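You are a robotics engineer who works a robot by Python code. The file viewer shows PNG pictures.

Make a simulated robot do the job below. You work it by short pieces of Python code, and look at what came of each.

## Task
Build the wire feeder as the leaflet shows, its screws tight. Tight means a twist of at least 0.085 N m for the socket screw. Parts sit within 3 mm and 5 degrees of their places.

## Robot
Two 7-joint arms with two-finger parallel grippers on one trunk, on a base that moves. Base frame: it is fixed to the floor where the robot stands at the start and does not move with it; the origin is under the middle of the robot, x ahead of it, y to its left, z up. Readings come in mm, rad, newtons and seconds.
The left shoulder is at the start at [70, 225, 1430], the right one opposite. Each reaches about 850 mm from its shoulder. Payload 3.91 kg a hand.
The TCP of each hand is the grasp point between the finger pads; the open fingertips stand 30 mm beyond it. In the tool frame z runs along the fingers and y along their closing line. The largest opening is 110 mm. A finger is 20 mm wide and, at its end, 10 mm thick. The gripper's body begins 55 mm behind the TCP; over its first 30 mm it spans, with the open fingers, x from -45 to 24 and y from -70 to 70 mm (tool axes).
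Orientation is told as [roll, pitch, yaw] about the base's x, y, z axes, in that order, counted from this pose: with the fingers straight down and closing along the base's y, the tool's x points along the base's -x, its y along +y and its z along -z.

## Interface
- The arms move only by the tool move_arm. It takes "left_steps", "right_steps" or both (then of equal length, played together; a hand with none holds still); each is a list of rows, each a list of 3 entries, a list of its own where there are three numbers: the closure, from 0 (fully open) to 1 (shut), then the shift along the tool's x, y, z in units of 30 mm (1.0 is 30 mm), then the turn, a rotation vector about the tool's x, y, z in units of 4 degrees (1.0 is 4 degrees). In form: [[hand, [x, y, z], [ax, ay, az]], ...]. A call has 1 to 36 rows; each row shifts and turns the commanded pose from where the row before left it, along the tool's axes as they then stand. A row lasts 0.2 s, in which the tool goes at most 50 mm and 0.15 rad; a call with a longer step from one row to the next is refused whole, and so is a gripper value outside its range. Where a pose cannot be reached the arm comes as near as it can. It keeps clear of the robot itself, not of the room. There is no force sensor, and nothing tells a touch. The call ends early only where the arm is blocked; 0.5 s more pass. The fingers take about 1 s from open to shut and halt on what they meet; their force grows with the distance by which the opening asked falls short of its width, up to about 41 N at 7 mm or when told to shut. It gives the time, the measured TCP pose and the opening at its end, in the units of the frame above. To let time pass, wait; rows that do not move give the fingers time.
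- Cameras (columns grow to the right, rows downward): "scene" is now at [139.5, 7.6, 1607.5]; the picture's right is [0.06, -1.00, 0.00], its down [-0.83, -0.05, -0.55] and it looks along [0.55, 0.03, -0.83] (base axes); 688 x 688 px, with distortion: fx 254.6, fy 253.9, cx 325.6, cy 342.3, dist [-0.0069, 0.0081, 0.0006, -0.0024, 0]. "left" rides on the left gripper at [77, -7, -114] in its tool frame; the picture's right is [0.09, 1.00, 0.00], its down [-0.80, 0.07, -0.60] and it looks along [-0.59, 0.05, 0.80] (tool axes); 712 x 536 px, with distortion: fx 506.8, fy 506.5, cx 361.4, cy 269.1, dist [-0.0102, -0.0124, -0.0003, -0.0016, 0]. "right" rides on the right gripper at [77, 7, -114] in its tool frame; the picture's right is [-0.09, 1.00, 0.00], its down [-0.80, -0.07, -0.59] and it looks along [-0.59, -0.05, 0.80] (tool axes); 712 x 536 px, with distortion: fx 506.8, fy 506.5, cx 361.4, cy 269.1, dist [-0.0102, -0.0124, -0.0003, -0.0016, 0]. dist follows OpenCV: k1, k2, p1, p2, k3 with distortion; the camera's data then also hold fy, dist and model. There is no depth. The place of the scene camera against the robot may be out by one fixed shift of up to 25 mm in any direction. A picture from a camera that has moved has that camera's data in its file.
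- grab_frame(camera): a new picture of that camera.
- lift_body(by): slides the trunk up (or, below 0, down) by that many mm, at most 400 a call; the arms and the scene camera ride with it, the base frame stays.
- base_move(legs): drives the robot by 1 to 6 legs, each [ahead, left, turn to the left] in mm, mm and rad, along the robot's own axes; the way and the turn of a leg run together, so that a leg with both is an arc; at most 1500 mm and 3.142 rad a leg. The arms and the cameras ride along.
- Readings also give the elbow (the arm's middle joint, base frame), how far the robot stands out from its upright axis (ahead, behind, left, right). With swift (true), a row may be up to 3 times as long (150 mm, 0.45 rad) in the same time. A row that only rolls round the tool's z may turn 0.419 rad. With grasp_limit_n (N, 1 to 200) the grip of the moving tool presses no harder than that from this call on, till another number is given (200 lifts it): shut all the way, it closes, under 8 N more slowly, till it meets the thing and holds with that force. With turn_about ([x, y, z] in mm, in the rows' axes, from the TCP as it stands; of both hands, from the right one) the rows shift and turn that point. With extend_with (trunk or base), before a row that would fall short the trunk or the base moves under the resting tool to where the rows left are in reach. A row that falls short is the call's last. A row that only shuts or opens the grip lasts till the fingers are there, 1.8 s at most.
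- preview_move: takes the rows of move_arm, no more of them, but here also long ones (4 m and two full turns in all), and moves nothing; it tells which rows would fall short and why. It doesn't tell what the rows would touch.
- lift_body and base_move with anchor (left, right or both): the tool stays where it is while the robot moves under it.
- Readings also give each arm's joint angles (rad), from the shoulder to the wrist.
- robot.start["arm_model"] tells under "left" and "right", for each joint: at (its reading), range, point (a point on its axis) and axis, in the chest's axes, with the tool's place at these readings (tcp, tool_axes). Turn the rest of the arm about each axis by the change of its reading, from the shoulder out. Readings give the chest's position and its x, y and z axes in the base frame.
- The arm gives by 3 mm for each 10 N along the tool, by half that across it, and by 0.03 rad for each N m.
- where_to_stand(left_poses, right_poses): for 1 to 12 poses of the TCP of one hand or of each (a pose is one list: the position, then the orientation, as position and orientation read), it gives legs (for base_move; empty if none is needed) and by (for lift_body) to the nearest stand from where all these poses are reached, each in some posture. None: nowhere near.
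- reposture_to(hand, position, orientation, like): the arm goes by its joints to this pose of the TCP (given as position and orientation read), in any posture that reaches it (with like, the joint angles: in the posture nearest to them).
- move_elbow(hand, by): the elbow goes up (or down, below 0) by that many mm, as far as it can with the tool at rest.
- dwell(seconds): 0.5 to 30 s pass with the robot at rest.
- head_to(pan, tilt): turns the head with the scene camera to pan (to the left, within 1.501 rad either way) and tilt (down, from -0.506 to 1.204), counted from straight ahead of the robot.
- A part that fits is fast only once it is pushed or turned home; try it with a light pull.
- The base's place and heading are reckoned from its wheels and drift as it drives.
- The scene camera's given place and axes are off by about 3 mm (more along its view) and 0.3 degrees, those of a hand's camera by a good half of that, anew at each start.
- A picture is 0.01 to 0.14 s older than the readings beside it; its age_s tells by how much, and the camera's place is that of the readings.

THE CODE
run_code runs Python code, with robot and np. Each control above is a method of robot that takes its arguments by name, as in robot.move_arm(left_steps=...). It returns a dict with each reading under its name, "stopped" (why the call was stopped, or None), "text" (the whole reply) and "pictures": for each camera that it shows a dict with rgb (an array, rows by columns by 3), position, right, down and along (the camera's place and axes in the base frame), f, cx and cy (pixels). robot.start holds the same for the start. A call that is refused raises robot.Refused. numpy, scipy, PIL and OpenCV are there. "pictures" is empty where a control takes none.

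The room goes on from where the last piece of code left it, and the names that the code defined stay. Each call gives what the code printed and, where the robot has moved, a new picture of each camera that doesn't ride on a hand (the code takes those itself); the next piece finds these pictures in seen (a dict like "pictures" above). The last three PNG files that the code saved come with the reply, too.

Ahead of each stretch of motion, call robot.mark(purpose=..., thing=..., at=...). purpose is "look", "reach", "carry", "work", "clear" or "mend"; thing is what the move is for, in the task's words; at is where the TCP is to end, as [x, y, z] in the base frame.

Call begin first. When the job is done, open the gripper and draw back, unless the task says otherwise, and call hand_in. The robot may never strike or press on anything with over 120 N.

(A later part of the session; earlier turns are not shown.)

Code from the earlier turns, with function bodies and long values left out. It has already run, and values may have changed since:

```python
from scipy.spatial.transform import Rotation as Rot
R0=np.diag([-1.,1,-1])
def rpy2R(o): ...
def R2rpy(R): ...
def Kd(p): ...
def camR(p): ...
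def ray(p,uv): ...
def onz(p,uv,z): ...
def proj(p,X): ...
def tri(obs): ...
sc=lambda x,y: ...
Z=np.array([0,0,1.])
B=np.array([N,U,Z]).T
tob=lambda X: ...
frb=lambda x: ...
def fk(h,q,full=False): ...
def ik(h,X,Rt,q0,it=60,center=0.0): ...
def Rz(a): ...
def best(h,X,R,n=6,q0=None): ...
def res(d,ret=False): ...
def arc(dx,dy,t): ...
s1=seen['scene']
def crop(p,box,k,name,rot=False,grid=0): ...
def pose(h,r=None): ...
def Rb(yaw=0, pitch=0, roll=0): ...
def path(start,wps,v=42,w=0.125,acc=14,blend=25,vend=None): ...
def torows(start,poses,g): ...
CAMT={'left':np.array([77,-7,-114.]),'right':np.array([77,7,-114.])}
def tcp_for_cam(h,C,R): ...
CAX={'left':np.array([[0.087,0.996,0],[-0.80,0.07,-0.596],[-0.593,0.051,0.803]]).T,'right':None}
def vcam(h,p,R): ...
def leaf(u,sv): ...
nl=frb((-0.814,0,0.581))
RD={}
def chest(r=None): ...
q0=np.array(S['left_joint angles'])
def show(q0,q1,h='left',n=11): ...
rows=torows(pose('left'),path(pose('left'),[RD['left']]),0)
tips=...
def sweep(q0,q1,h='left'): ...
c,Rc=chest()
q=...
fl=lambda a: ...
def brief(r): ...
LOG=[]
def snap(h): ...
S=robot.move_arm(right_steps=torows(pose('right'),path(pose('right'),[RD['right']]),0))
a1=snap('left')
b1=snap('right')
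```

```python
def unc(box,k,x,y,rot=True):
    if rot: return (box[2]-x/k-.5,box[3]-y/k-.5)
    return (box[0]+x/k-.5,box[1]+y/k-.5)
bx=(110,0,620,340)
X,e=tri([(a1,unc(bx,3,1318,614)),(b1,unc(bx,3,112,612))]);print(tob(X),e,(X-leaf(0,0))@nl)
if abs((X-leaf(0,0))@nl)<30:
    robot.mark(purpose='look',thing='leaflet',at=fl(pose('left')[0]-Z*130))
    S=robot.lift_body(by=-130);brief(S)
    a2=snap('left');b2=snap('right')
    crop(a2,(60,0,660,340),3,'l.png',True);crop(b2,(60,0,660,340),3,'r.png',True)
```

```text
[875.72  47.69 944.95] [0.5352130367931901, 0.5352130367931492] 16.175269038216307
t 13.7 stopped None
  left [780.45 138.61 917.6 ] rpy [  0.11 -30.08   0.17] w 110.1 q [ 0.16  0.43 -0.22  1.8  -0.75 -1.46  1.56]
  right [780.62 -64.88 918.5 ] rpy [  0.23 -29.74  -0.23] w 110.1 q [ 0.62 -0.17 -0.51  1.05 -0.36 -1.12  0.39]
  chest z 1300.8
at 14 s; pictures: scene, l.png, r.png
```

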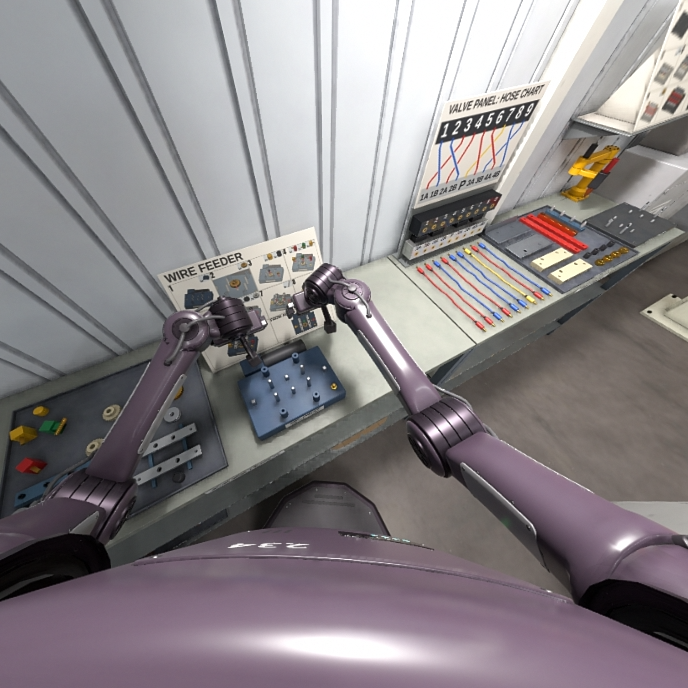

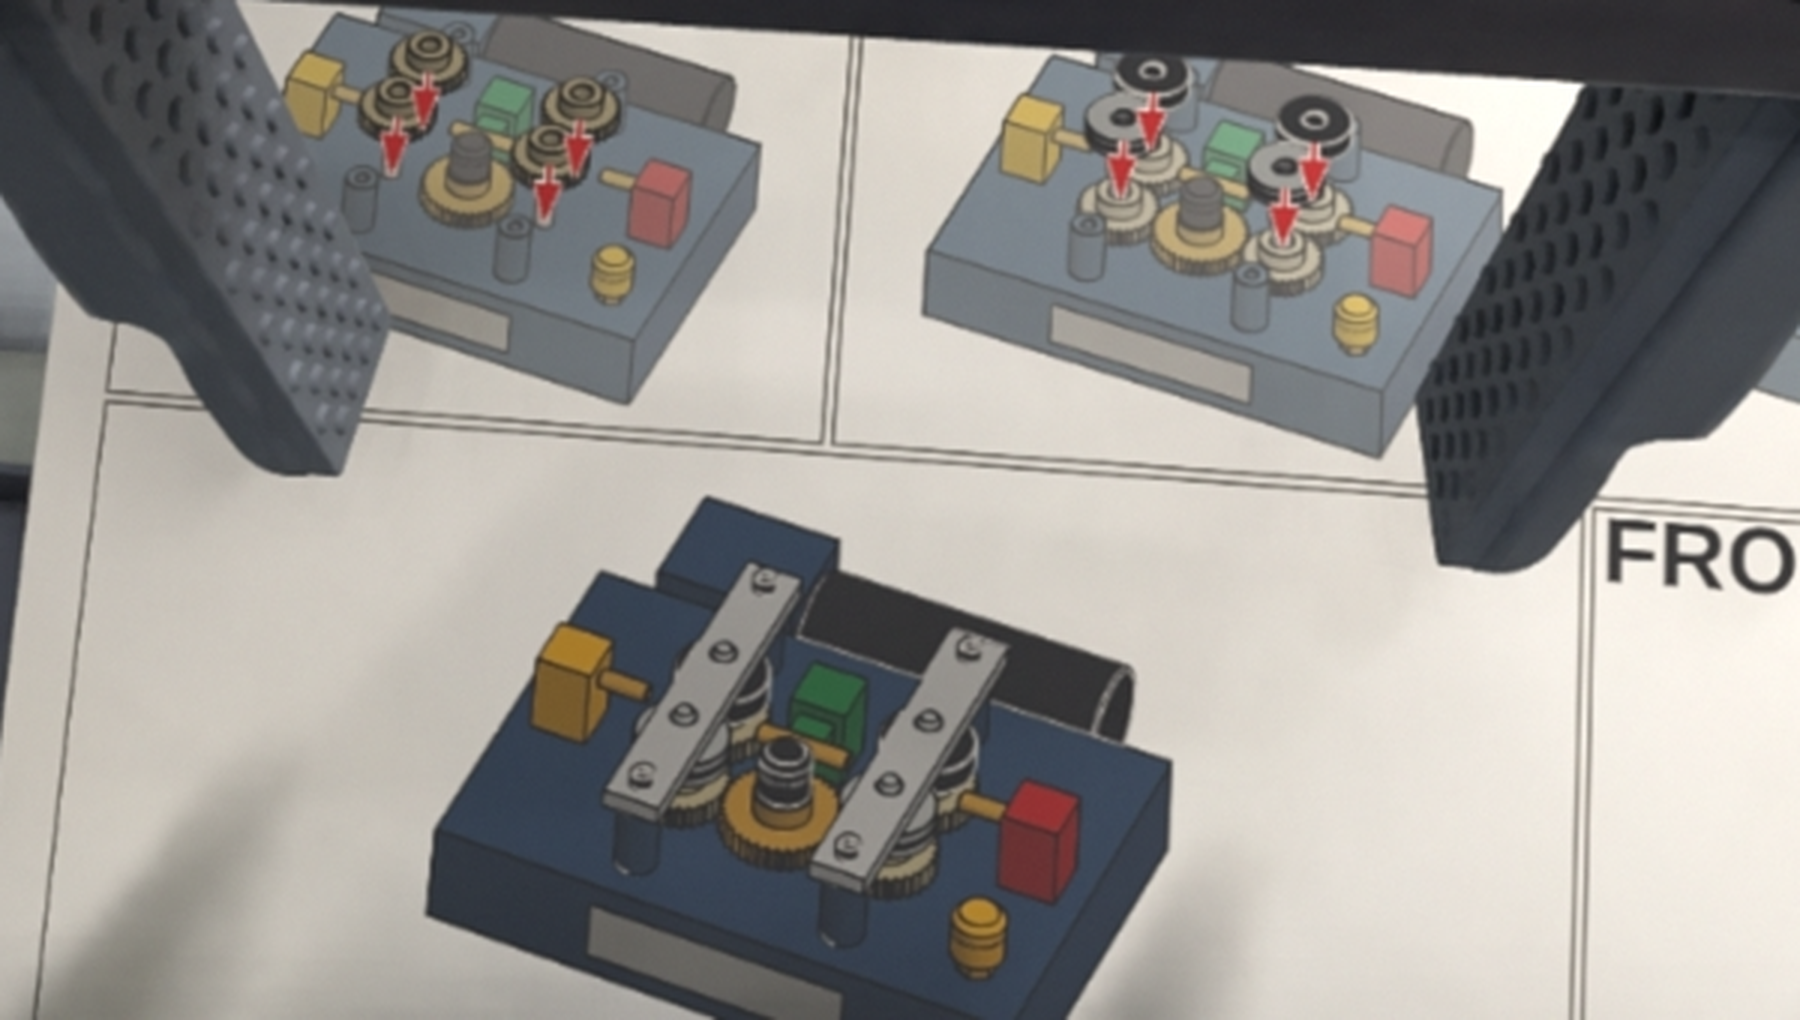

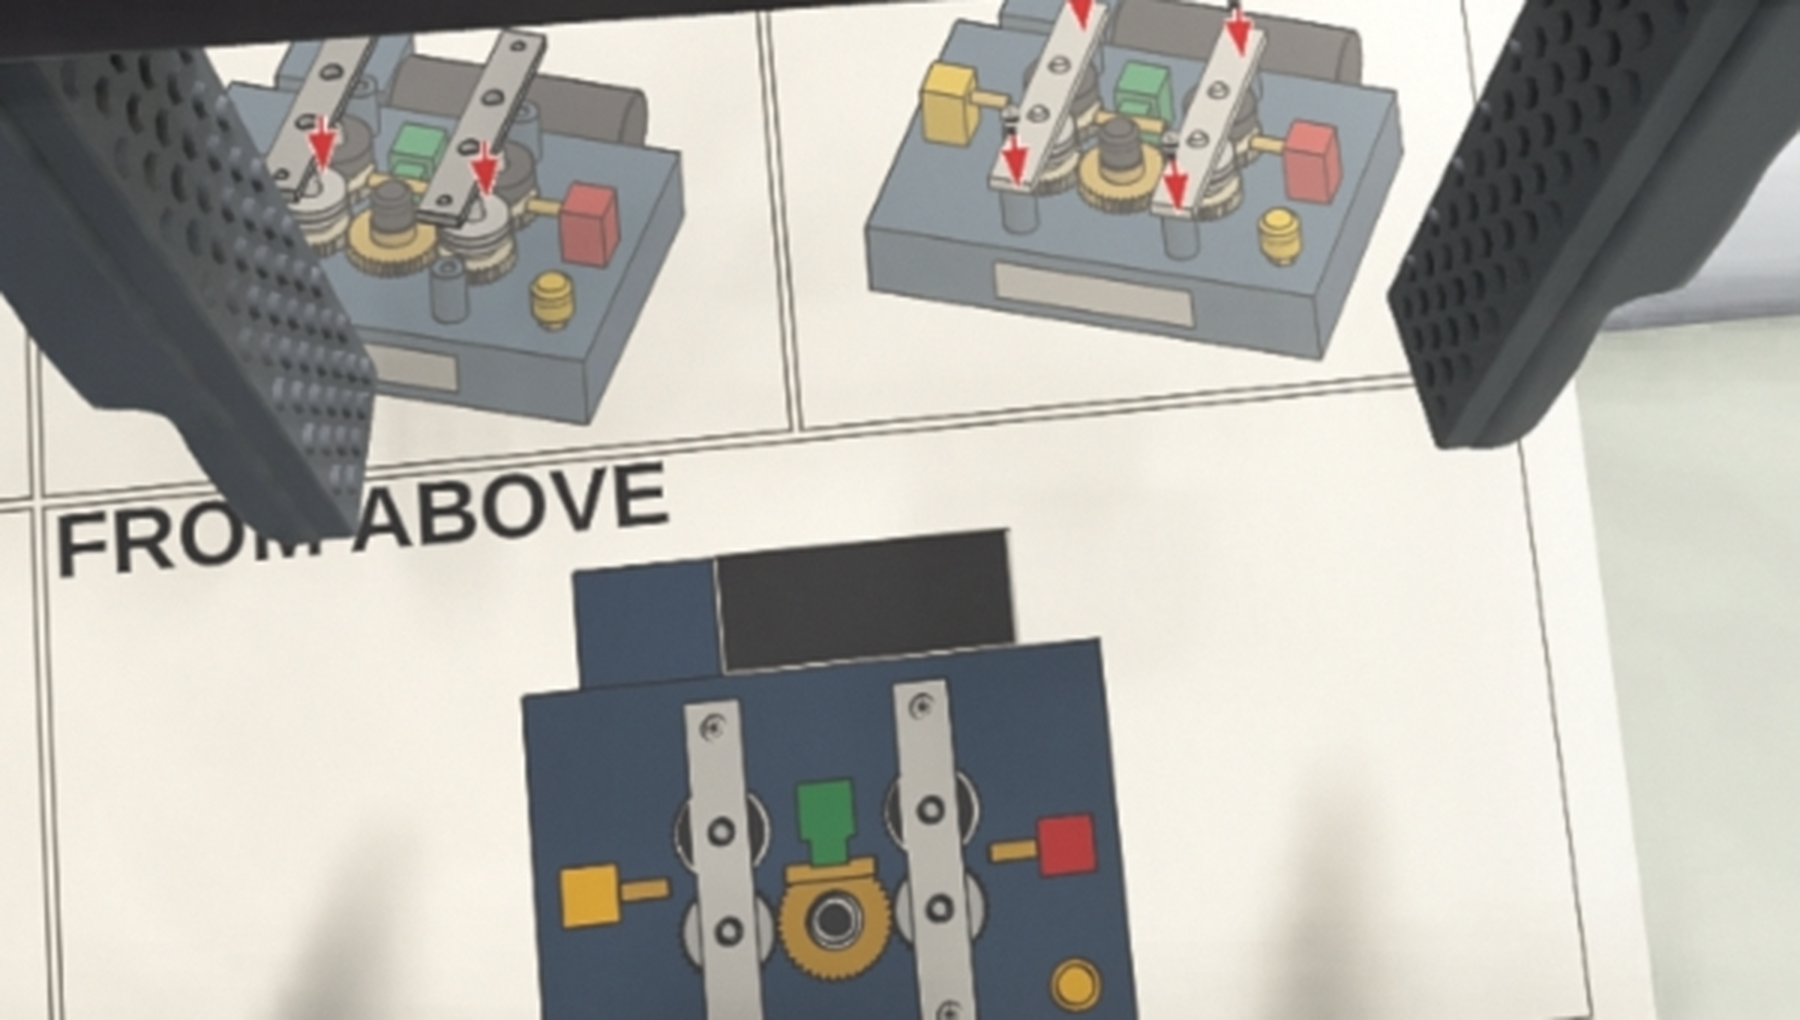

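```python
for p in (a1,a2,b1,b2):
    t,R=p['tcp'];print(p['h'],tob(p['position']),R.T@(p['position']-t),np.degrees(Rot.from_matrix((R.T@camR(p))@CAX[p['h']].T).as_rotvec()))
for h in('left','right'):
    print('cmd',tob(RD[h][0]+RD[h][1]@CAMT[h]))
for k in range(3):
    r=robot.grab_frame(camera='left');print(r['pictures']['left']['position'],r['pictures']['left']['along']*1000,r.get('left_position'),r.get('left_joint angles'),r.get('chest position'))
print(r['text'])
s2=snap('scene');crop(s2,(0,330,360,560),5,'s.png')
```

```text
left [ 656.06  131.35 1109.1 ] [  76.23   -6.09 -113.85] [ 0.1   0.23 -0.09]
left [655.05 131.54 978.8 ] [  77.86   -6.47 -115.84] [0.12 0.23 0.01]
right [ 655.47  -57.51 1108.9 ] [  78.85    6.42 -115.38] [ 0.11 -0.08  0.11]
right [655.66 -58.39 977.5 ] [  79.26    6.45 -113.2 ] [ 0.18 -0.12  0.06]
cmd [ 656.2   131.5  1108.53]
cmd [ 656.2   -57.84 1108.53]
[662.5 -86.5 978.8] [ 883.3 -243.1 -401. ] None None None
[662.5 -86.5 978.8] [ 883.3 -243.1 -401. ] None None None
[662.5 -86.5 978.8] [ 883.3 -243.1 -401. ] None None None
taken
at 14 s; pictures: s.png
```

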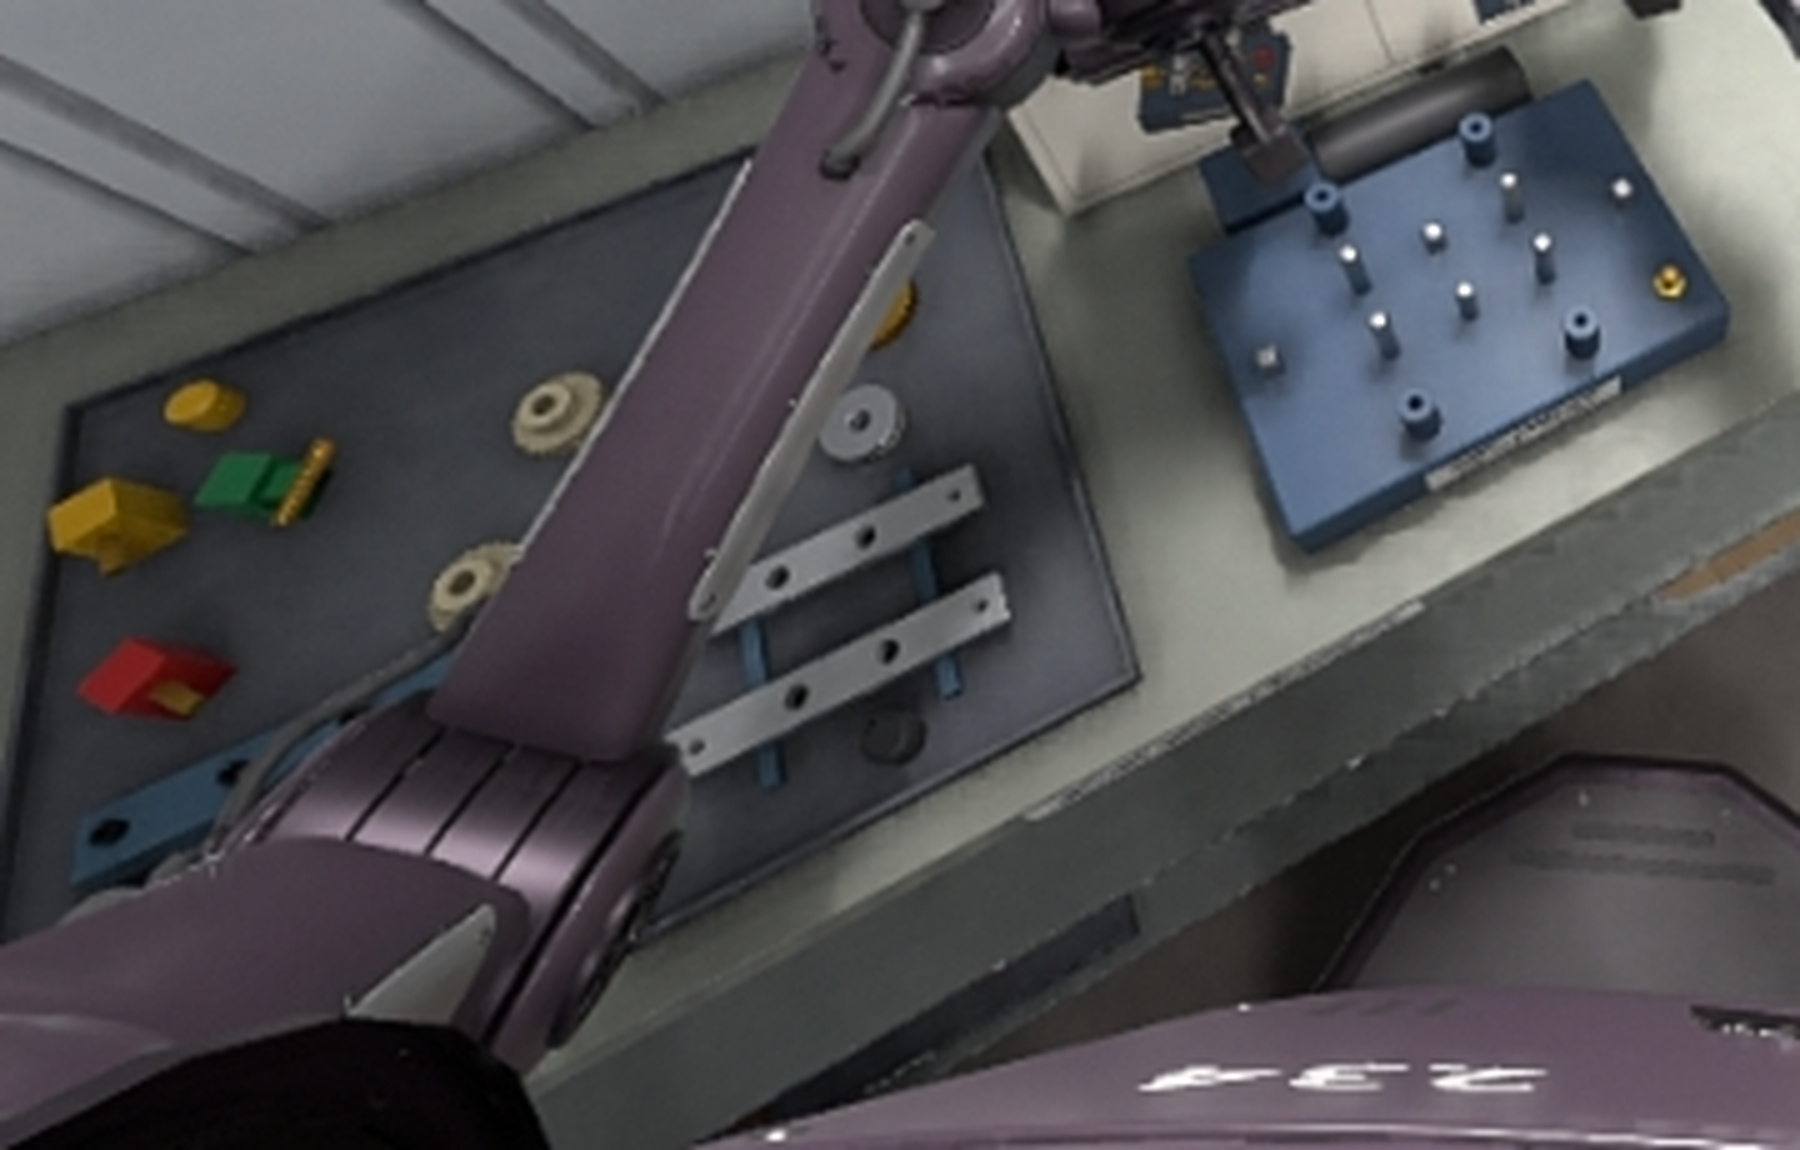

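```python
def shifted(p,d=np.array([-1.7,-13.8,0.6])):
    q=dict(p);q['position']=p['position']+Rz(-0.871)@d;return q
s1s,s2s=shifted(s1),shifted(s2)
c1=lambda x,y:(40+x/5-.5,250+y/5-.5)
PT=dict(ycap=(200,874,808),yguide=(127,963,830),green=(245,937,830),red=(170,1103,830),g1=(497,875,808),g2=(610,860,808),g3=(440,1028,808),g4=(540,1215,808),drive=(762,778,808),blk1=(580,995,800),sil1=(766,887,800),sil2=(155,1330,800),bcap=(808,1160,808),s1=(165,1238,810),s4=(450,1100,810),barA=(740,1006,810),barB=(764,1107,810),
 shaft=(1288,778,850),pinFL=(1216,806,860),pinBR=(1326,684,860),nip=(1464,767,840),pegL=(1121,832,838),pegR=(1422,684,838))
EST={k:tob(onz(s1s,c1(*v[:2]),v[2])) for k,v in PT.items()}
for k,v in EST.items():print(k,v)
CMD={'left':(RD['left'][0]-Z*130,RD['left'][1]),'right':(RD['right'][0]-Z*130,RD['right'][1])}
def prev(h,wps,start=None):
    st=start or CMD[h];rows=torows(st,path(st,wps,v=150,w=.45,acc=500),0)
    return robot.preview_move(**{h+'_steps':rows})['text']
for yaw,pitch,C in[(90,45,(600,-330,965)),(75,45,(520,-320,965))]:
    R=Rb(np.radians(yaw),np.radians(pitch));p=tcp_for_cam('right',frb(C),R)
    print(tob(p),proj(vcam('right',p,R),[frb(EST[k]) for k in('shaft','pinFL','pinBR','nip','pegL','pegR')]).ravel())
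    print(prev('right',[(p,R)]))
    c,Rc=chest();print(best('right',Rc.T@(p-c),Rc.T@R,q0=S['right_joint angles']))
for k,dz in(('ycap',0),('yguide',0),('sil2',0),('bcap',0),('pegR',30)):
    print(k,prev('left',[(frb((740,360,950)),Rb()),(frb(EST[k])+Z*(20+dz),Rb())]))
```

```text
ycap [854.   680.28 808.  ]
yguide [800.49 700.22 830.  ]
green [785.4  641.45 830.  ]
red [705.92 676.77 830.  ]
g1 [768.75 520.4  808.  ]
g2 [746.2  457.61 808.  ]
g3 [689.55 558.21 808.  ]
g4 [562.75 518.21 808.  ]
drive [756.39 363.26 808.  ]
blk1 [674.7  488.35 800.  ]
sil1 [688.15 377.93 800.  ]
sil2 [603.79 701.41 800.  ]
bcap [522.07 385.34 808.  ]
s1 [643.77 691.37 810.  ]
s4 [645.13 555.08 810.  ]
barA [620.41 402.18 810.  ]
barB [559.58 400.66 810.  ]
shaft [583.63  64.94 850.  ]
pinFL [584.01 110.73 860.  ]
pinBR [625.06  19.3  860.  ]
nip [542.9  -36.04 840.  ]
pegL [603.95 167.93 838.  ]
pegR [605.59 -38.83 838.  ]
[ 607.   -194.94  938.84] [402.86 198.21 402.28 223.75 347.15 198.08 472.07 129.63 379.82 217.32 368.41 133.25]
every row is in reach
(array([ 1.08,  0.07,  0.96,  0.05, -1.44, -1.88, -0.91]), np.float64(15.096283345378781), np.float64(0.0430223378172381), np.float64(0.020000000000000004))
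[ 561.72 -191.36  938.84] [430.69 193.66 441.14 218.65 363.5  199.06 465.78 120.54 429.01 212.35 361.58 135.57]
every row is in reach
(array([ 1.3 ,  0.7 , -1.65,  1.23, -1.05,  0.65,  0.3 ]), np.float64(1.6077746776921858e-13), np.float64(1.8367676894253477e-16), np.float64(0.41510752360128733))
ycap every row is in reach
yguide every row is in reach
sil2 every row is in reach
bcap every row is in reach
pegR left hand would fall short: row 4, 5 (row 4: joint 5, 7 at its end (1 is at the shoulder); short by 69.0 mm and 0.0 rad; the last pose is in reach with the trunk moved by -300.0 mm; with extend_with the robot looks for a place from which the rows are in reach)
at 14 s; pictures: scene
```

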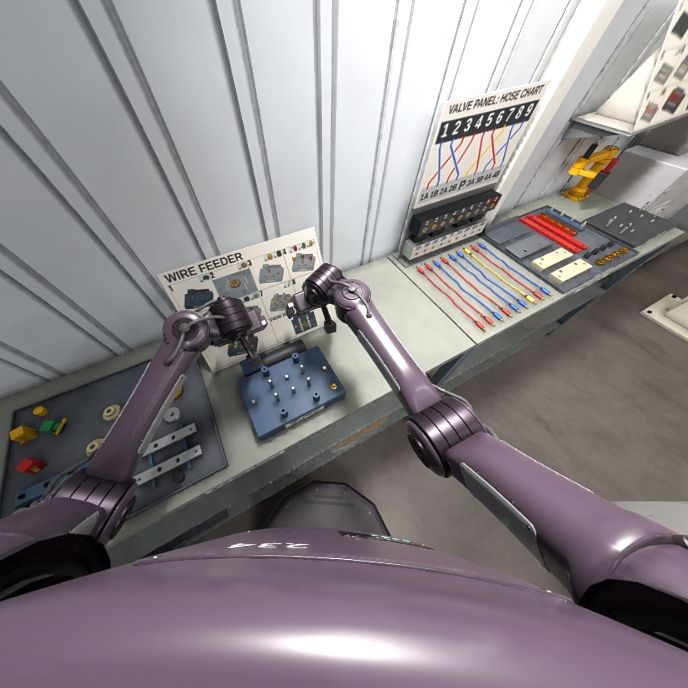

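```python
st=CMD['left']
rows=torows(st,path(st,[(frb((750,363,930)),Rb())]),0)
r=robot.preview_move(left_steps=rows);print({k:v for k,v in r.items() if k!='pictures'})
d=np.radians
for y0 in(0,-30):
  for y1 in(0,-30,-60,-90):
    for k in('shaft','pegR'):
        print(y0,y1,k,prev('left',[(frb((756,363,930)),Rb(d(y0))),(frb((756,363,830)),Rb(d(y0))),(frb((700,300,950)),Rb(d(y0))),(frb(EST[k])+Z*100,Rb(d(y1))),(frb(EST[k])+Z*20,Rb(d(y1)))])[:150])
```

```text
{'stopped': None, 'text': 'every row is in reach', 'every row is in reach': ''}
0 0 shaft left hand would fall short: row 5, 6 (row 5: joint 5, 7 at its end (1 is at the shoulder); short by 117.0 mm and 0.0 rad; another posture of the arm r
0 0 pegR left hand would fall short: row 5, 6, 7 (row 5: joint 5, 7 at its end (1 is at the shoulder); short by 57.0 mm and 0.017 rad; the last pose is in reac
0 -30 shaft every row is in reach
0 -30 pegR left hand would fall short: row 6, 7 (row 6: the arm would meet the other arm; short by 10.0 mm and 0.017 rad; the last pose is in reach with the trun
0 -60 shaft every row is in reach
0 -60 pegR left hand would fall short: row 7 (row 7: the arm would meet the other arm; short by 83.0 mm and 0.105 rad; the last pose is in reach with the trunk m
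0 -90 shaft every row is in reach
0 -90 pegR left hand would fall short: row 7, 8 (row 7: the arm would meet the other arm; short by 6.0 mm and 0.035 rad; the last pose is in reach with the trunk
-30 0 shaft left hand would fall short: row 5, 6 (row 5: joint 5, 7 at its end (1 is at the shoulder); short by 49.0 mm and 0.105 rad; another posture of the arm 
-30 0 pegR left hand would fall short: row 6, 7 (row 6: joint 5, 7 at its end (1 is at the shoulder); short by 93.0 mm and 0.14 rad; the last pose is in reach wi
-30 -30 shaft every row is in reach
-30 -30 pegR left hand would fall short: row 6, 7 (row 6: the arm would meet the other arm; short by 7.0 mm and 0.0 rad; the last pose is in reach with the trunk m
-30 -60 shaft every row is in reach
-30 -60 pegR left hand would fall short: row 7 (row 7: the arm would meet the other arm; short by 77.0 mm and 0.052 rad; the last pose is in reach with the trunk m
-30 -90 shaft every row is in reach
-30 -90 pegR left hand would fall short: row 7 (row 7: the arm would meet the other arm; short by 79.0 mm and 0.105 rad; the last pose is in reach with the trunk m
at 14 s; pictures: scene
```

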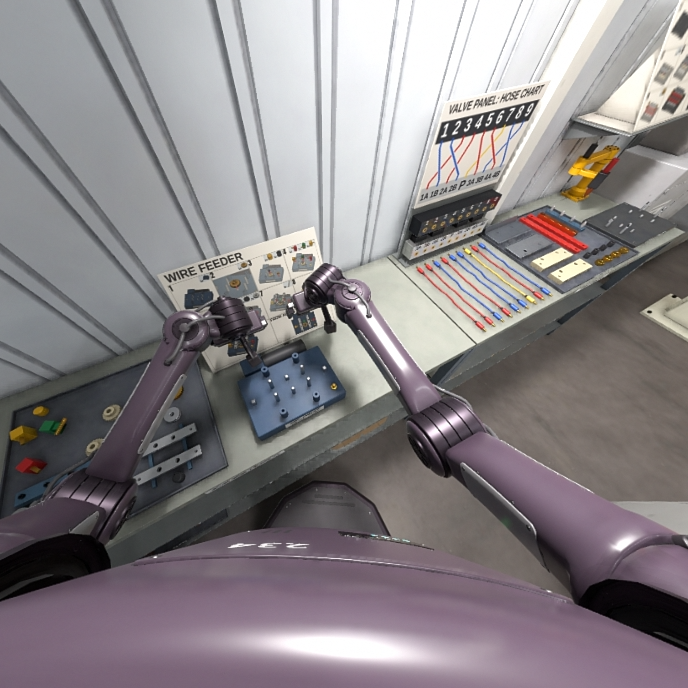

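```python
def clo(w): return float(np.clip(1-w/110.,0,1))
G={'left':0.,'right':0.}
def plan(h,wps,g=None,gfrac=(0,.7),**kw):
    ps=path(CMD[h],wps,**kw);n=len(ps)
    if g is None: gs=[G[h]]*n
    else: gs=[G[h]+(g-G[h])*np.clip(((i+1)/n-gfrac[0])/(gfrac[1]-gfrac[0]),0,1) for i in range(n)]
    return ps,gs
def run(plans,check=True,quiet=False,**kw):
    global S
    n=max(len(p[0]) for p in plans.values());args={}
    for h,(ps,gs) in plans.items():
        ps=list(ps)+[ps[-1]]*(n-len(ps));gs=list(gs)+[gs[-1]]*(n-len(gs));args[h+'_steps']=torows(CMD[h],ps,gs)
    assert n<=36,n
    if check:
        t=robot.preview_move(**args)['text']
        if 'every row is in reach' not in t: print('PREVIEW',t);raise RuntimeError('not moved')
    S=robot.move_arm(**args,**kw)
    for h,(ps,gs) in plans.items():
        CMD[h]=ps[-1];G[h]=gs[-1]
        p,R=pose(h);e=tob(p-CMD[h][0]);er=np.degrees(Rot.from_matrix(R@CMD[h][1].T).as_rotvec())@B
        if not quiet or S['stopped']: print(h,'n',n,'t',S['time_s'],'cmd',tob(CMD[h][0]),'err',e,er,'w',S[h+'_width'],'q',np.array(S[h+'_joint angles']),'cz',S['chest position'][2])
    if S['stopped']: print('STOPPED',S['stopped'],S['text']);raise RuntimeError('stopped')
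    return S
def go(h,wps,g=None,gfrac=(0,.7),check=True,mv={},**kw): return run({h:plan(h,wps,g,gfrac,**kw)},check=check,**mv)
def snap(h):
    p=robot.grab_frame(camera=h)['pictures'][h];p['h']=h
    if h!='scene':
        p['tcp']=pose(h);p['cmd']=CMD[h];p['w']=S[h+'_width'];p['q']=S[h+'_joint angles']
        t,R=CMD[h];print(' cam',len(LOG),h,'vs cmd (bench)',tob(p['position']-t-R@CAMT[h]),np.degrees(Rot.from_matrix(camR(p)@(R@CAX[h]).T).as_rotvec())@B)
    LOG.append(p);p['id']=len(LOG)-1;return p
Rp=Rb(d(78),d(45));PARK=(tcp_for_cam('right',frb((535,-325,965)),Rp),Rp)
tgt=(frb((756,363,920)),Rb(d(-30)))
robot.mark(purpose='reach',thing='drive gear',at=fl(tgt[0]))
run({'left':plan('left',[(frb((750,230,945)),Rb(d(-12),d(15))),tgt],g=clo(60)),'right':plan('right',[(frb((700,-130,960)),Rb(d(25),d(38))),PARK])})
a3=snap('left');b3=snap('right')
crop(a3,(0,0,712,350),2,'l.png');crop(b3,(150,0,600,350),4,'r.png',True)
```

```text
PREVIEW left hand would fall short: row 5, 6, 7, 8, 9 (row 5: the arm would meet the robot's body; short by 37.0 mm and 0.122 rad; another posture of the arm reaches the last pose; with extend_with the robot looks for a place from which the rows are in reach)
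Traceback (most recent call last):
  File "code19", line 35, in <module>
    run({'left':plan('left',[(frb((750,230,945)),Rb(d(-12),d(15))),tgt],g=clo(60)),'right':plan('right',[(frb((700,-130,960)),Rb(d(25),d(38))),PARK])})
    ~~~^^^^^^^^^^^^^^^^^^^^^^^^^^^^^^^^^^^^^^^^^^^^^^^^^^^^^^^^^^^^^^^^^^^^^^^^^^^^^^^^^^^^^^^^^^^^^^^^^^^^^^^^^^^^^^^^^^^^^^^^^^^^^^^^^^^^^^^^^^^^^^^^
  File "code19", line 17, in run
    if 'every row is in reach' not in t: print('PREVIEW',t);raise RuntimeError('not moved')
                                                            ^^^^^^^^^^^^^^^^^^^^^^^^^^^^^^^
RuntimeError: not moved
at 14 s; pictures: scene
```

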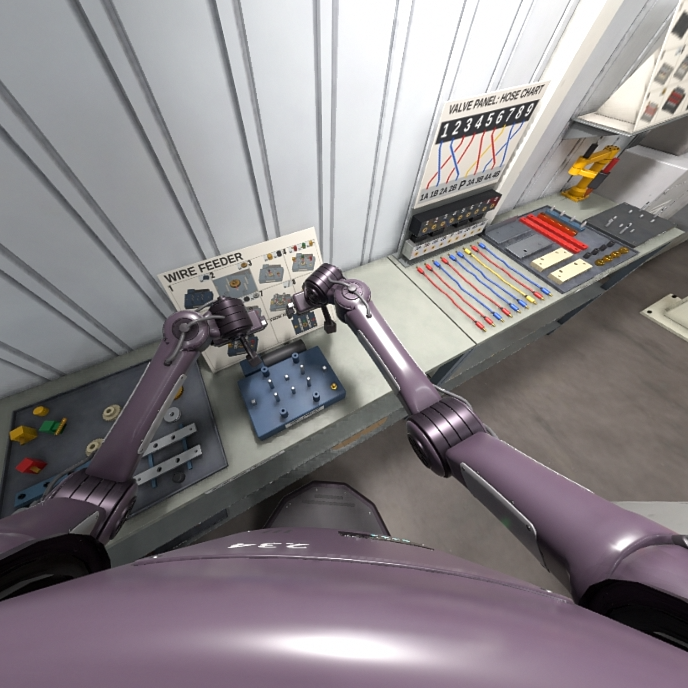

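```python
def pv(h,wps,**kw):
    return robot.preview_move(**{h+'_steps':torows(CMD[h],path(CMD[h],wps,**kw),0)})['text'][:170]
for z in(900,920):
  for y in(0,-30):
    print(z,y,pv('left',[(frb((756,363,z)),Rb(d(y)))]))
q0=np.array(S['left_joint angles']);c,Rc=chest()
for seed in([1.0,1.2,-1.4,1.7,-1.1,-.1,1.9],[.6,1.5,-1.2,1.7,-1.,-.1,1.9]):
    q,e,er,mg=ik('left',Rc.T@(tgt[0]-c),Rc.T@tgt[1],seed,center=.2);print(q,e,mg,sweep(q0,q));show(q0,q,n=6)
print(pv('right',[(frb((700,-130,960)),Rb(d(25),d(38))),PARK]))
```

```text
900 0 every row is in reach
900 -30 every row is in reach
920 0 every row is in reach
920 -30 every row is in reach
[ 1.13  1.4  -1.45  1.71 -1.26 -0.12  1.88] 3.113442275577916e-13 0.20373816844371717 (852, 11)
0.0 [773.97 139.61 921.8 ] z [ 0.5   0.   -0.86] wr [ 678.39  139.31 1086.01] el [ 481.28  416.29 1032.5 ]
0.2 [787.51  92.6  944.78] z [ 0.56 -0.18 -0.8 ] wr [ 680.28  127.8  1097.64] el [ 539.93  436.01 1073.16]
0.4 [789.64  98.5  940.37] z [ 0.5  -0.26 -0.82] wr [ 693.97  147.55 1097.03] el [ 580.47  460.92 1124.9 ]
0.6 [792.03 157.79 924.64] z [ 0.38 -0.21 -0.9 ] wr [ 718.93  196.87 1095.61] el [ 599.59  491.33 1180.59]
0.8 [786.3  255.26 915.77] z [ 0.22 -0.08 -0.97] wr [ 744.51  271.45 1100.41] el [ 596.25  526.13 1232.4 ]
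1.0 [755.98 362.98 920.01] z [-0. -0. -1.] wr [ 755.95  363.07 1110.02] el [ 571.94  562.69 1272.73]
[ 1.04  1.4  -1.36  1.71 -1.28 -0.13  1.87] 2.3437142008433856e-13 0.18962001063214617 (851, 11)
0.0 [773.97 139.61 921.8 ] z [ 0.5   0.   -0.86] wr [ 678.39  139.31 1086.01] el [ 481.28  416.29 1032.5 ]
0.2 [788.28  98.56 941.65] z [ 0.56 -0.18 -0.81] wr [ 681.76  132.   1095.39] el [ 536.89  438.03 1071.67]
0.4 [790.77 106.05 936.77] z [ 0.5  -0.25 -0.83] wr [ 695.82  153.24 1094.44] el [ 575.82  463.95 1121.33]
0.6 [791.85 163.35 921.83] z [ 0.38 -0.2  -0.9 ] wr [ 719.73  201.78 1093.36] el [ 594.91  494.29 1175.31]
0.8 [784.99 257.32 913.92] z [ 0.21 -0.09 -0.97] wr [ 744.16  274.02 1098.73] el [ 592.92  528.11 1226.76]
1.0 [755.98 362.98 920.01] z [-0. -0. -1.] wr [ 755.95  363.07 1110.02] el [ 570.79  563.25 1268.92]
every row is in reach
at 14 s; pictures: scene
```

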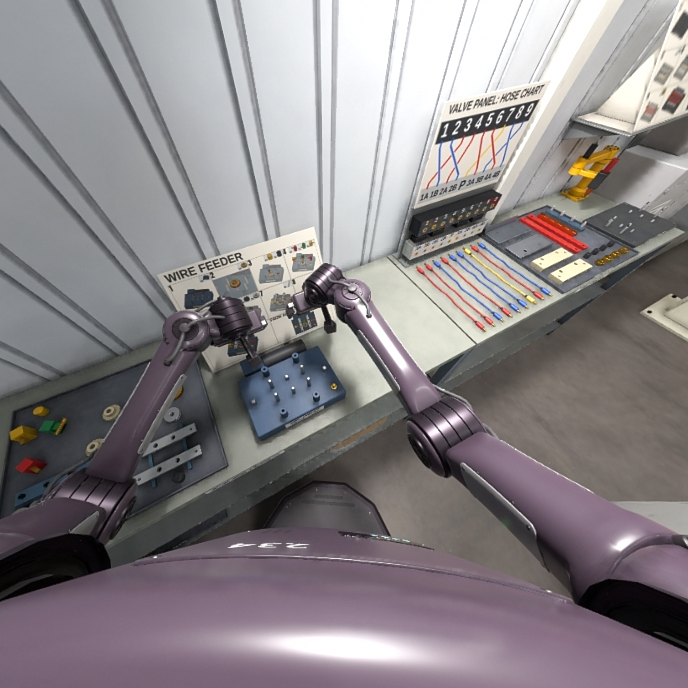

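```python
robot.mark(purpose='reach',thing='drive gear',at=fl(tgt[0]))
run({'left':plan('left',[tgt],g=clo(60)),'right':plan('right',[(frb((700,-130,960)),Rb(d(25),d(38))),PARK])})
a3=snap('left');b3=snap('right')
crop(a3,(0,0,712,350),2,'l.png');crop(b3,(150,0,600,350),4,'r.png',True)
```

```text
PREVIEW left hand would fall short: row 5, 6, 7, 8, 9 (row 5: the arm would meet the robot's body; short by 14.0 mm and 0.052 rad; another posture of the arm reaches the last pose; with extend_with the robot looks for a place from which the rows are in reach)
Traceback (most recent call last):
  File "code21", line 3, in <module>
    run({'left':plan('left',[tgt],g=clo(60)),'right':plan('right',[(frb((700,-130,960)),Rb(d(25),d(38))),PARK])})
    ~~~^^^^^^^^^^^^^^^^^^^^^^^^^^^^^^^^^^^^^^^^^^^^^^^^^^^^^^^^^^^^^^^^^^^^^^^^^^^^^^^^^^^^^^^^^^^^^^^^^^^^^^^^^^
  File "code19", line 17, in run
    if 'every row is in reach' not in t: print('PREVIEW',t);raise RuntimeError('not moved')
                                                            ^^^^^^^^^^^^^^^^^^^^^^^^^^^^^^^
RuntimeError: not moved
at 14 s; pictures: scene
```

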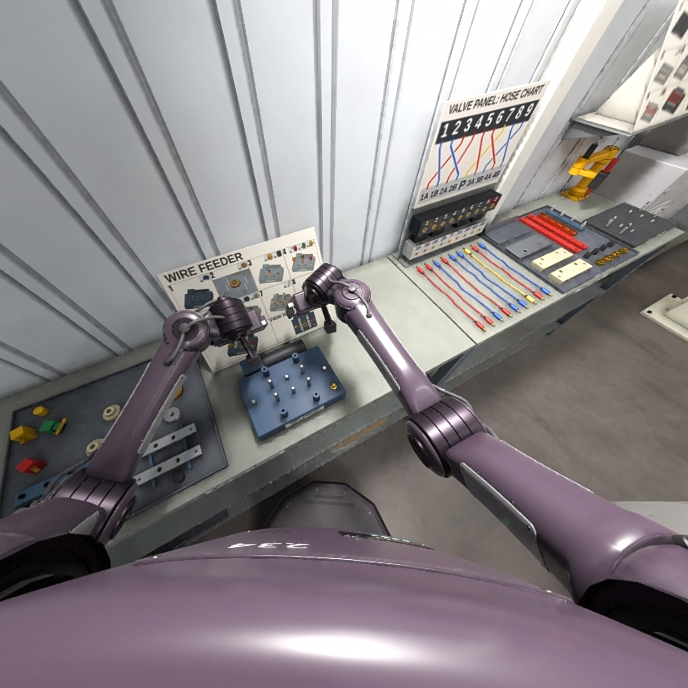

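```python
robot.mark(purpose='clear',thing='wire feeder',at=fl(PARK[0]))
go('right',[(frb((700,-130,960)),Rb(d(25),d(38))),PARK])
b3=snap('right')
crop(b3,(150,0,600,350),4,'r.png',True)
robot.mark(purpose='reach',thing='drive gear',at=fl(tgt[0]))
go('left',[tgt],g=clo(60))
a3=snap('left')
crop(a3,(0,0,712,350),2,'l.png')
```

```text
right n 14 t 19.1 cmd [ 569.93 -194.35  938.84] err [ 1.81 -0.77 -1.24] [-0.04  0.22 -0.33] w 110.1 q [ 1.31  0.65 -1.64  1.16 -1.13  0.67  0.22] cz 1299.7
 cam 5 right vs cmd (bench) [ 0.65 -0.6  -1.1 ] [ 0.01  0.36 -0.24]
PREVIEW left hand would fall short: row 5, 6, 7, 8, 9 (row 5: the arm would meet the robot's body; short by 14.0 mm and 0.052 rad; another posture of the arm reaches the last pose; with extend_with the robot looks for a place from which the rows are in reach)
Traceback (most recent call last):
  File "code22", line 7, in <module>
    go('left',[tgt],g=clo(60))
    ~~^^^^^^^^^^^^^^^^^^^^^^^^
  File "code19", line 25, in go
    def go(h,wps,g=None,gfrac=(0,.7),check=True,mv={},**kw): return run({h:plan(h,wps,g,gfrac,**kw)},check=check,**mv)
                                                                    ~~~^^^^^^^^^^^^^^^^^^^^^^^^^^^^^^^^^^^^^^^^^^^^^^^
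  File "code19", line 17, in run
    if 'every row is in reach' not in t: print('PREVIEW',t);raise RuntimeError('not moved')
                                                            ^^^^^^^^^^^^^^^^^^^^^^^^^^^^^^^
RuntimeError: not moved
at 19 s; pictures: scene, r.png
```

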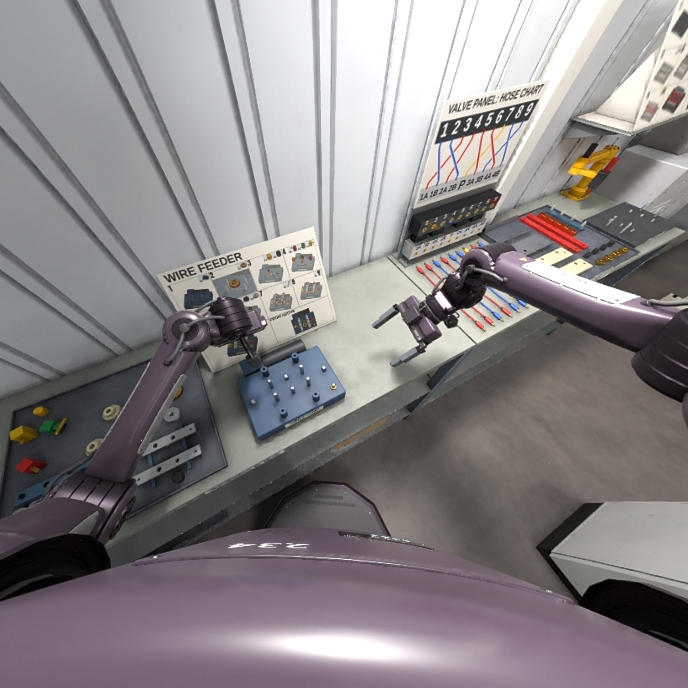

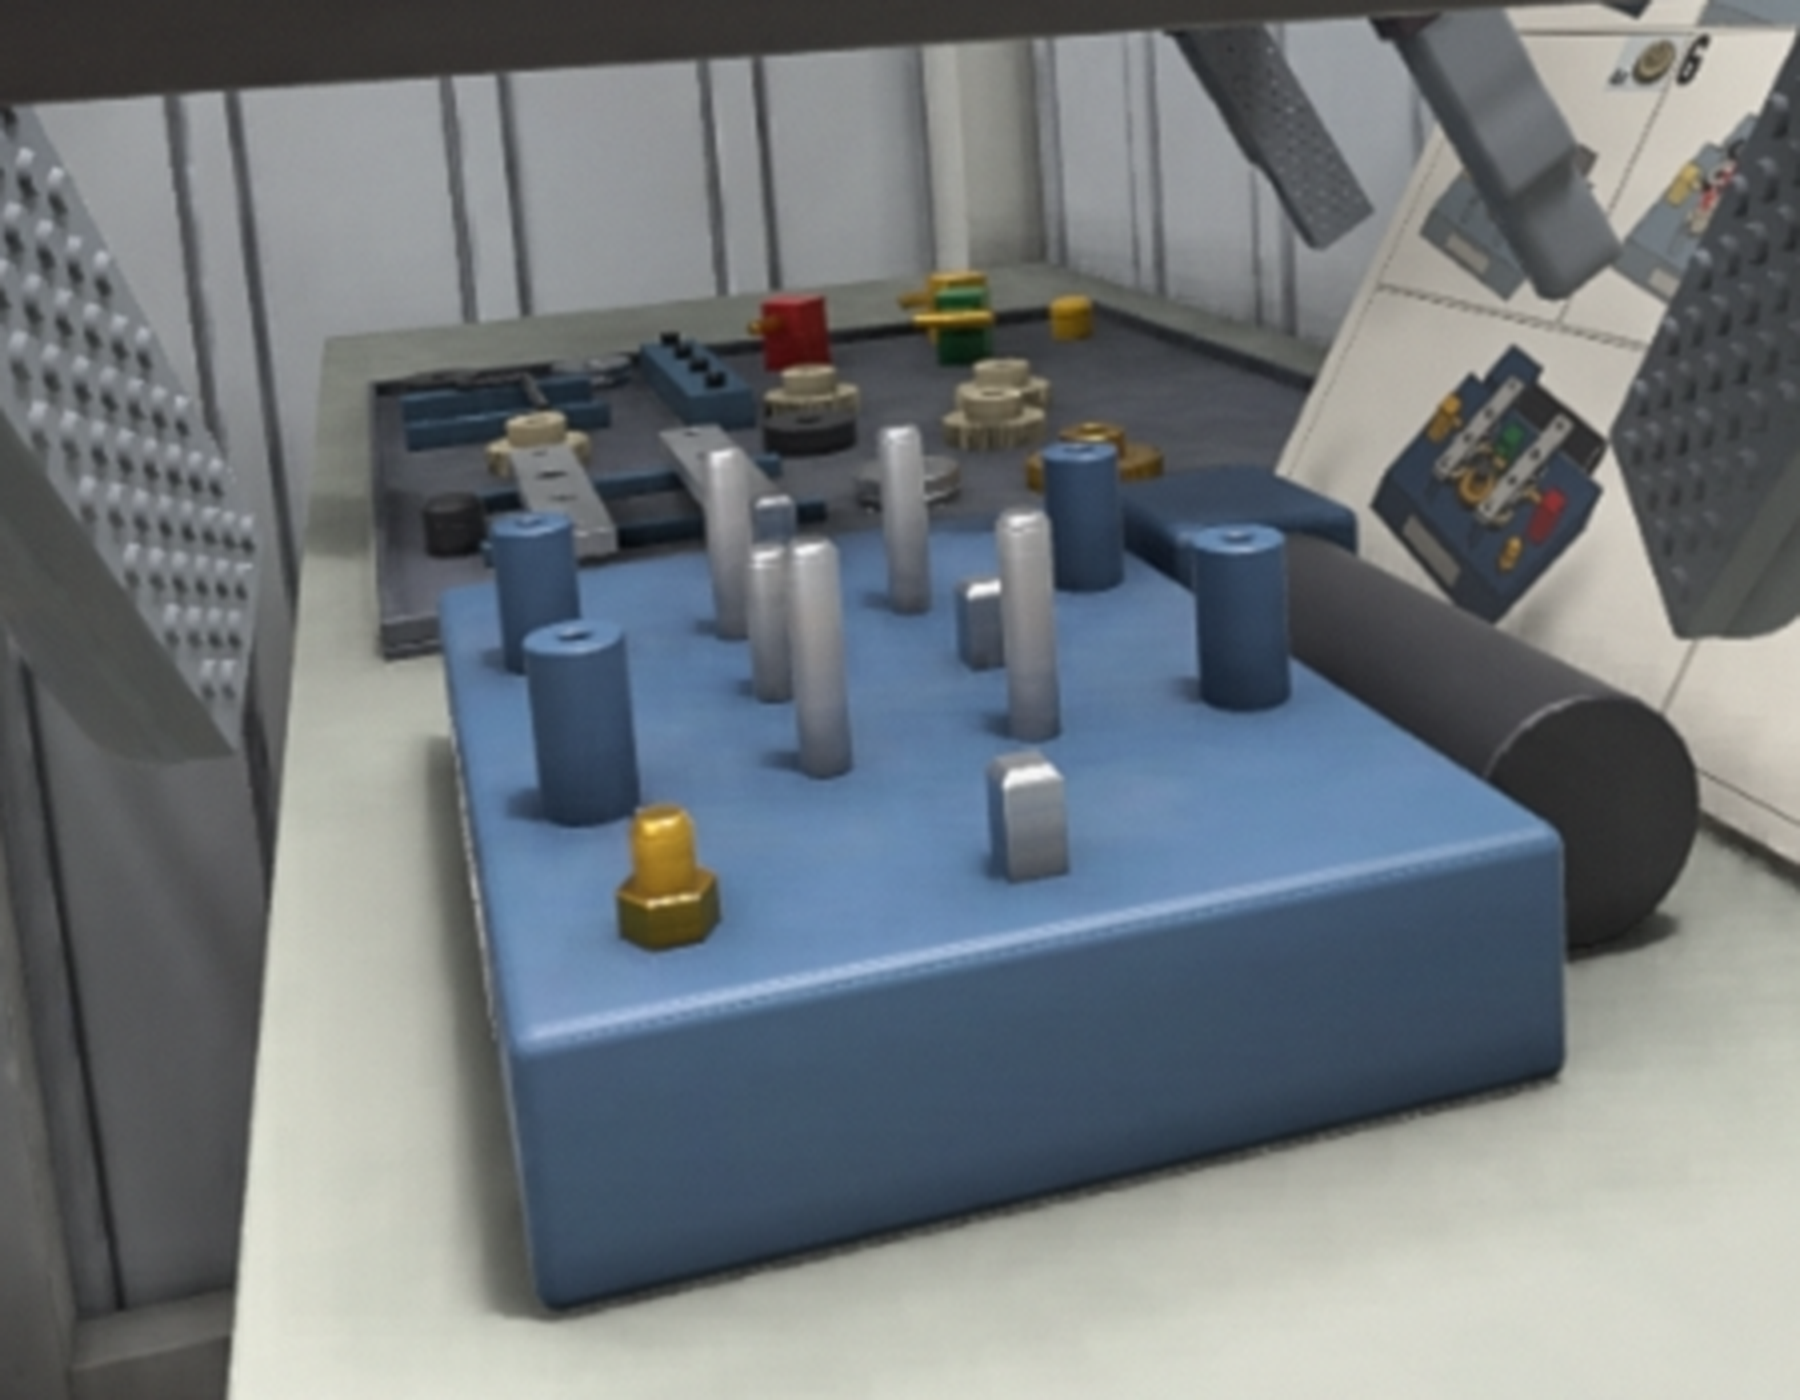

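```python
ps,gs=plan('left',[tgt],g=clo(60))
for g_ in(0,gs,gs[-1]):
    print(robot.preview_move(left_steps=torows(CMD['left'],ps,g_))['text'][:120])
print(tob(tgt[0]),R2rpy(tgt[1]))
for v in(42,25,150):
    print(v,pv('left',[tgt],v=v,w=.125*v/42,acc=14*(v/42)**2))
# self-motion of the left arm at the present pose
def selfmotion(h,q,sgn,steps=30,step=.08):
    c,Rc=chest();X,Rt=fk(h,q);q=np.array(q);prevn=None
    for k in range(steps):
        x,R,pts,axs=fk(h,q,True);J=np.vstack([np.cross(axs,x-pts).T/300,axs.T]);nv=np.linalg.svd(J)[2][-1]
        if prevn is None:
            nv*=sgn*np.sign(fk(h,q+1e-3*nv,True)[2][3][2]-pts[3][2])
        elif nv@prevn<0:nv=-nv
        prevn=nv
        if k%3==0:print(q,tob(Rc@pts[3]+c))
        q=ik(h,X,Rt,q+step*nv,it=5)[0]
selfmotion('left',S['left_joint angles'],1,steps=45)
```

```text
every row is in reach
left hand would fall short: row 5, 6, 7, 8, 9 (row 5: the arm would meet the robot's body; short by 14.0 mm and 0.052 ra
every row is in reach
[756. 363. 920.] [ 0.    0.   -0.85]
42 every row is in reach
25 every row is in reach
150 every row is in reach
[ 0.16  0.43 -0.21  1.8  -0.75 -1.46  1.56] [ 482.2   414.98 1031.8 ]
[ 0.2   0.44 -0.22  1.78 -0.92 -1.45  1.73] [ 491.99  412.8  1035.66]
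[ 0.24  0.46 -0.24  1.76 -1.08 -1.43  1.89] [ 503.97  411.23 1041.28]
[ 0.29  0.49 -0.29  1.73 -1.22 -1.4   2.07] [ 518.7   411.42 1049.72]
[ 0.36  0.54 -0.37  1.71 -1.33 -1.35  2.23] [ 536.69  414.77 1062.56]
[ 0.44  0.61 -0.49  1.7  -1.38 -1.27  2.38] [ 556.85  421.12 1080.51]
[ 0.54  0.68 -0.64  1.7  -1.39 -1.19  2.5 ] [ 576.49  427.7  1101.86]
[ 0.64  0.74 -0.8   1.7  -1.38 -1.1   2.6 ] [ 594.08  432.32 1124.58]
[ 0.76  0.79 -0.96  1.71 -1.35 -1.03  2.68] [ 609.29  434.37 1147.51]
[ 0.89  0.83 -1.14  1.71 -1.32 -0.95  2.75] [ 622.3   433.94 1170.19]
[ 1.02  0.85 -1.31  1.72 -1.28 -0.89  2.81] [ 633.38  431.24 1192.56]
[ 1.15  0.85 -1.48  1.73 -1.24 -0.82  2.87] [ 642.79  426.41 1214.83]
[ 1.28  0.84 -1.66  1.74 -1.19 -0.76  2.93] [ 650.7   419.4  1237.28]
[ 1.41  0.82 -1.82  1.75 -1.14 -0.7   2.98] [ 656.9   410.38 1259.32]
[ 1.46  0.81 -1.9   1.75 -1.12 -0.67  2.98] [ 659.35  405.18 1270.12]
at 19 s; pictures: scene
```

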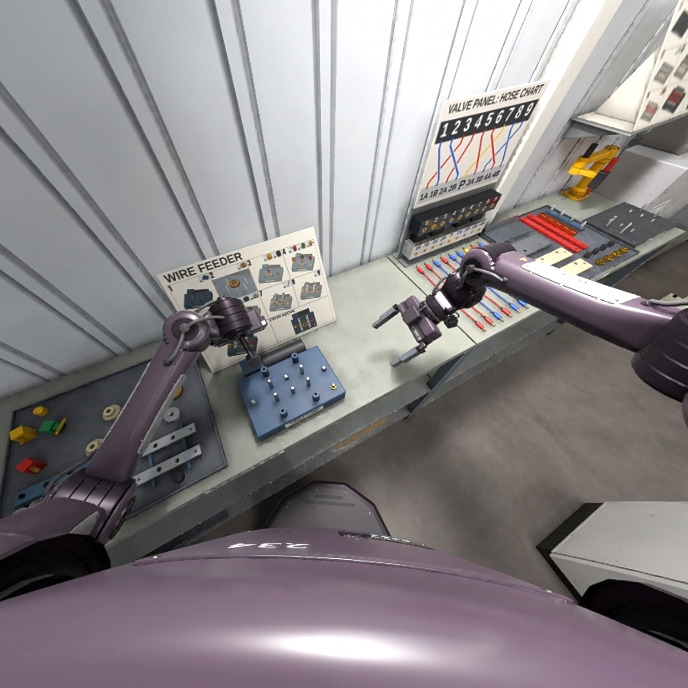

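```python
def plan(h,wps,g=None,gfrac=None,**kw):
    ps=path(CMD[h],wps,**kw);n=len(ps)
    if g is None: gs=[G[h]]*n
    elif gfrac is None: gs=[g]*n
    else: gs=[g if (i+1)/n>gfrac else G[h] for i in range(n)]
    return ps,gs
def go(h,wps,g=None,gfrac=None,check=True,mv={},**kw): return run({h:plan(h,wps,g,gfrac,**kw)},check=check,**mv)
robot.mark(purpose='reach',thing='drive gear',at=fl(tgt[0]))
go('left',[tgt],g=clo(50))
a3=snap('left');b4=snap('right')
crop(a3,(0,0,712,350),2,'l.png');crop(b4,(230,170,480,340),6,'r.png',True)
```

```text
left n 9 t 23.6 cmd [756. 363. 920.] err [ 0.03  0.43 -0.3 ] [-0.35  0.2   0.03] w 49.6 q [ 1.16  1.43 -1.49  1.75 -1.26 -0.11  1.89] cz 1296.4
 cam 6 left vs cmd (bench) [0.02 0.73 1.3 ] [-0.21  0.22  0.1 ]
 cam 7 right vs cmd (bench) [-0.84 -0.26 -1.3 ] [-0.05  0.34 -0.25]
at 24 s; pictures: scene, l.png, r.png
```

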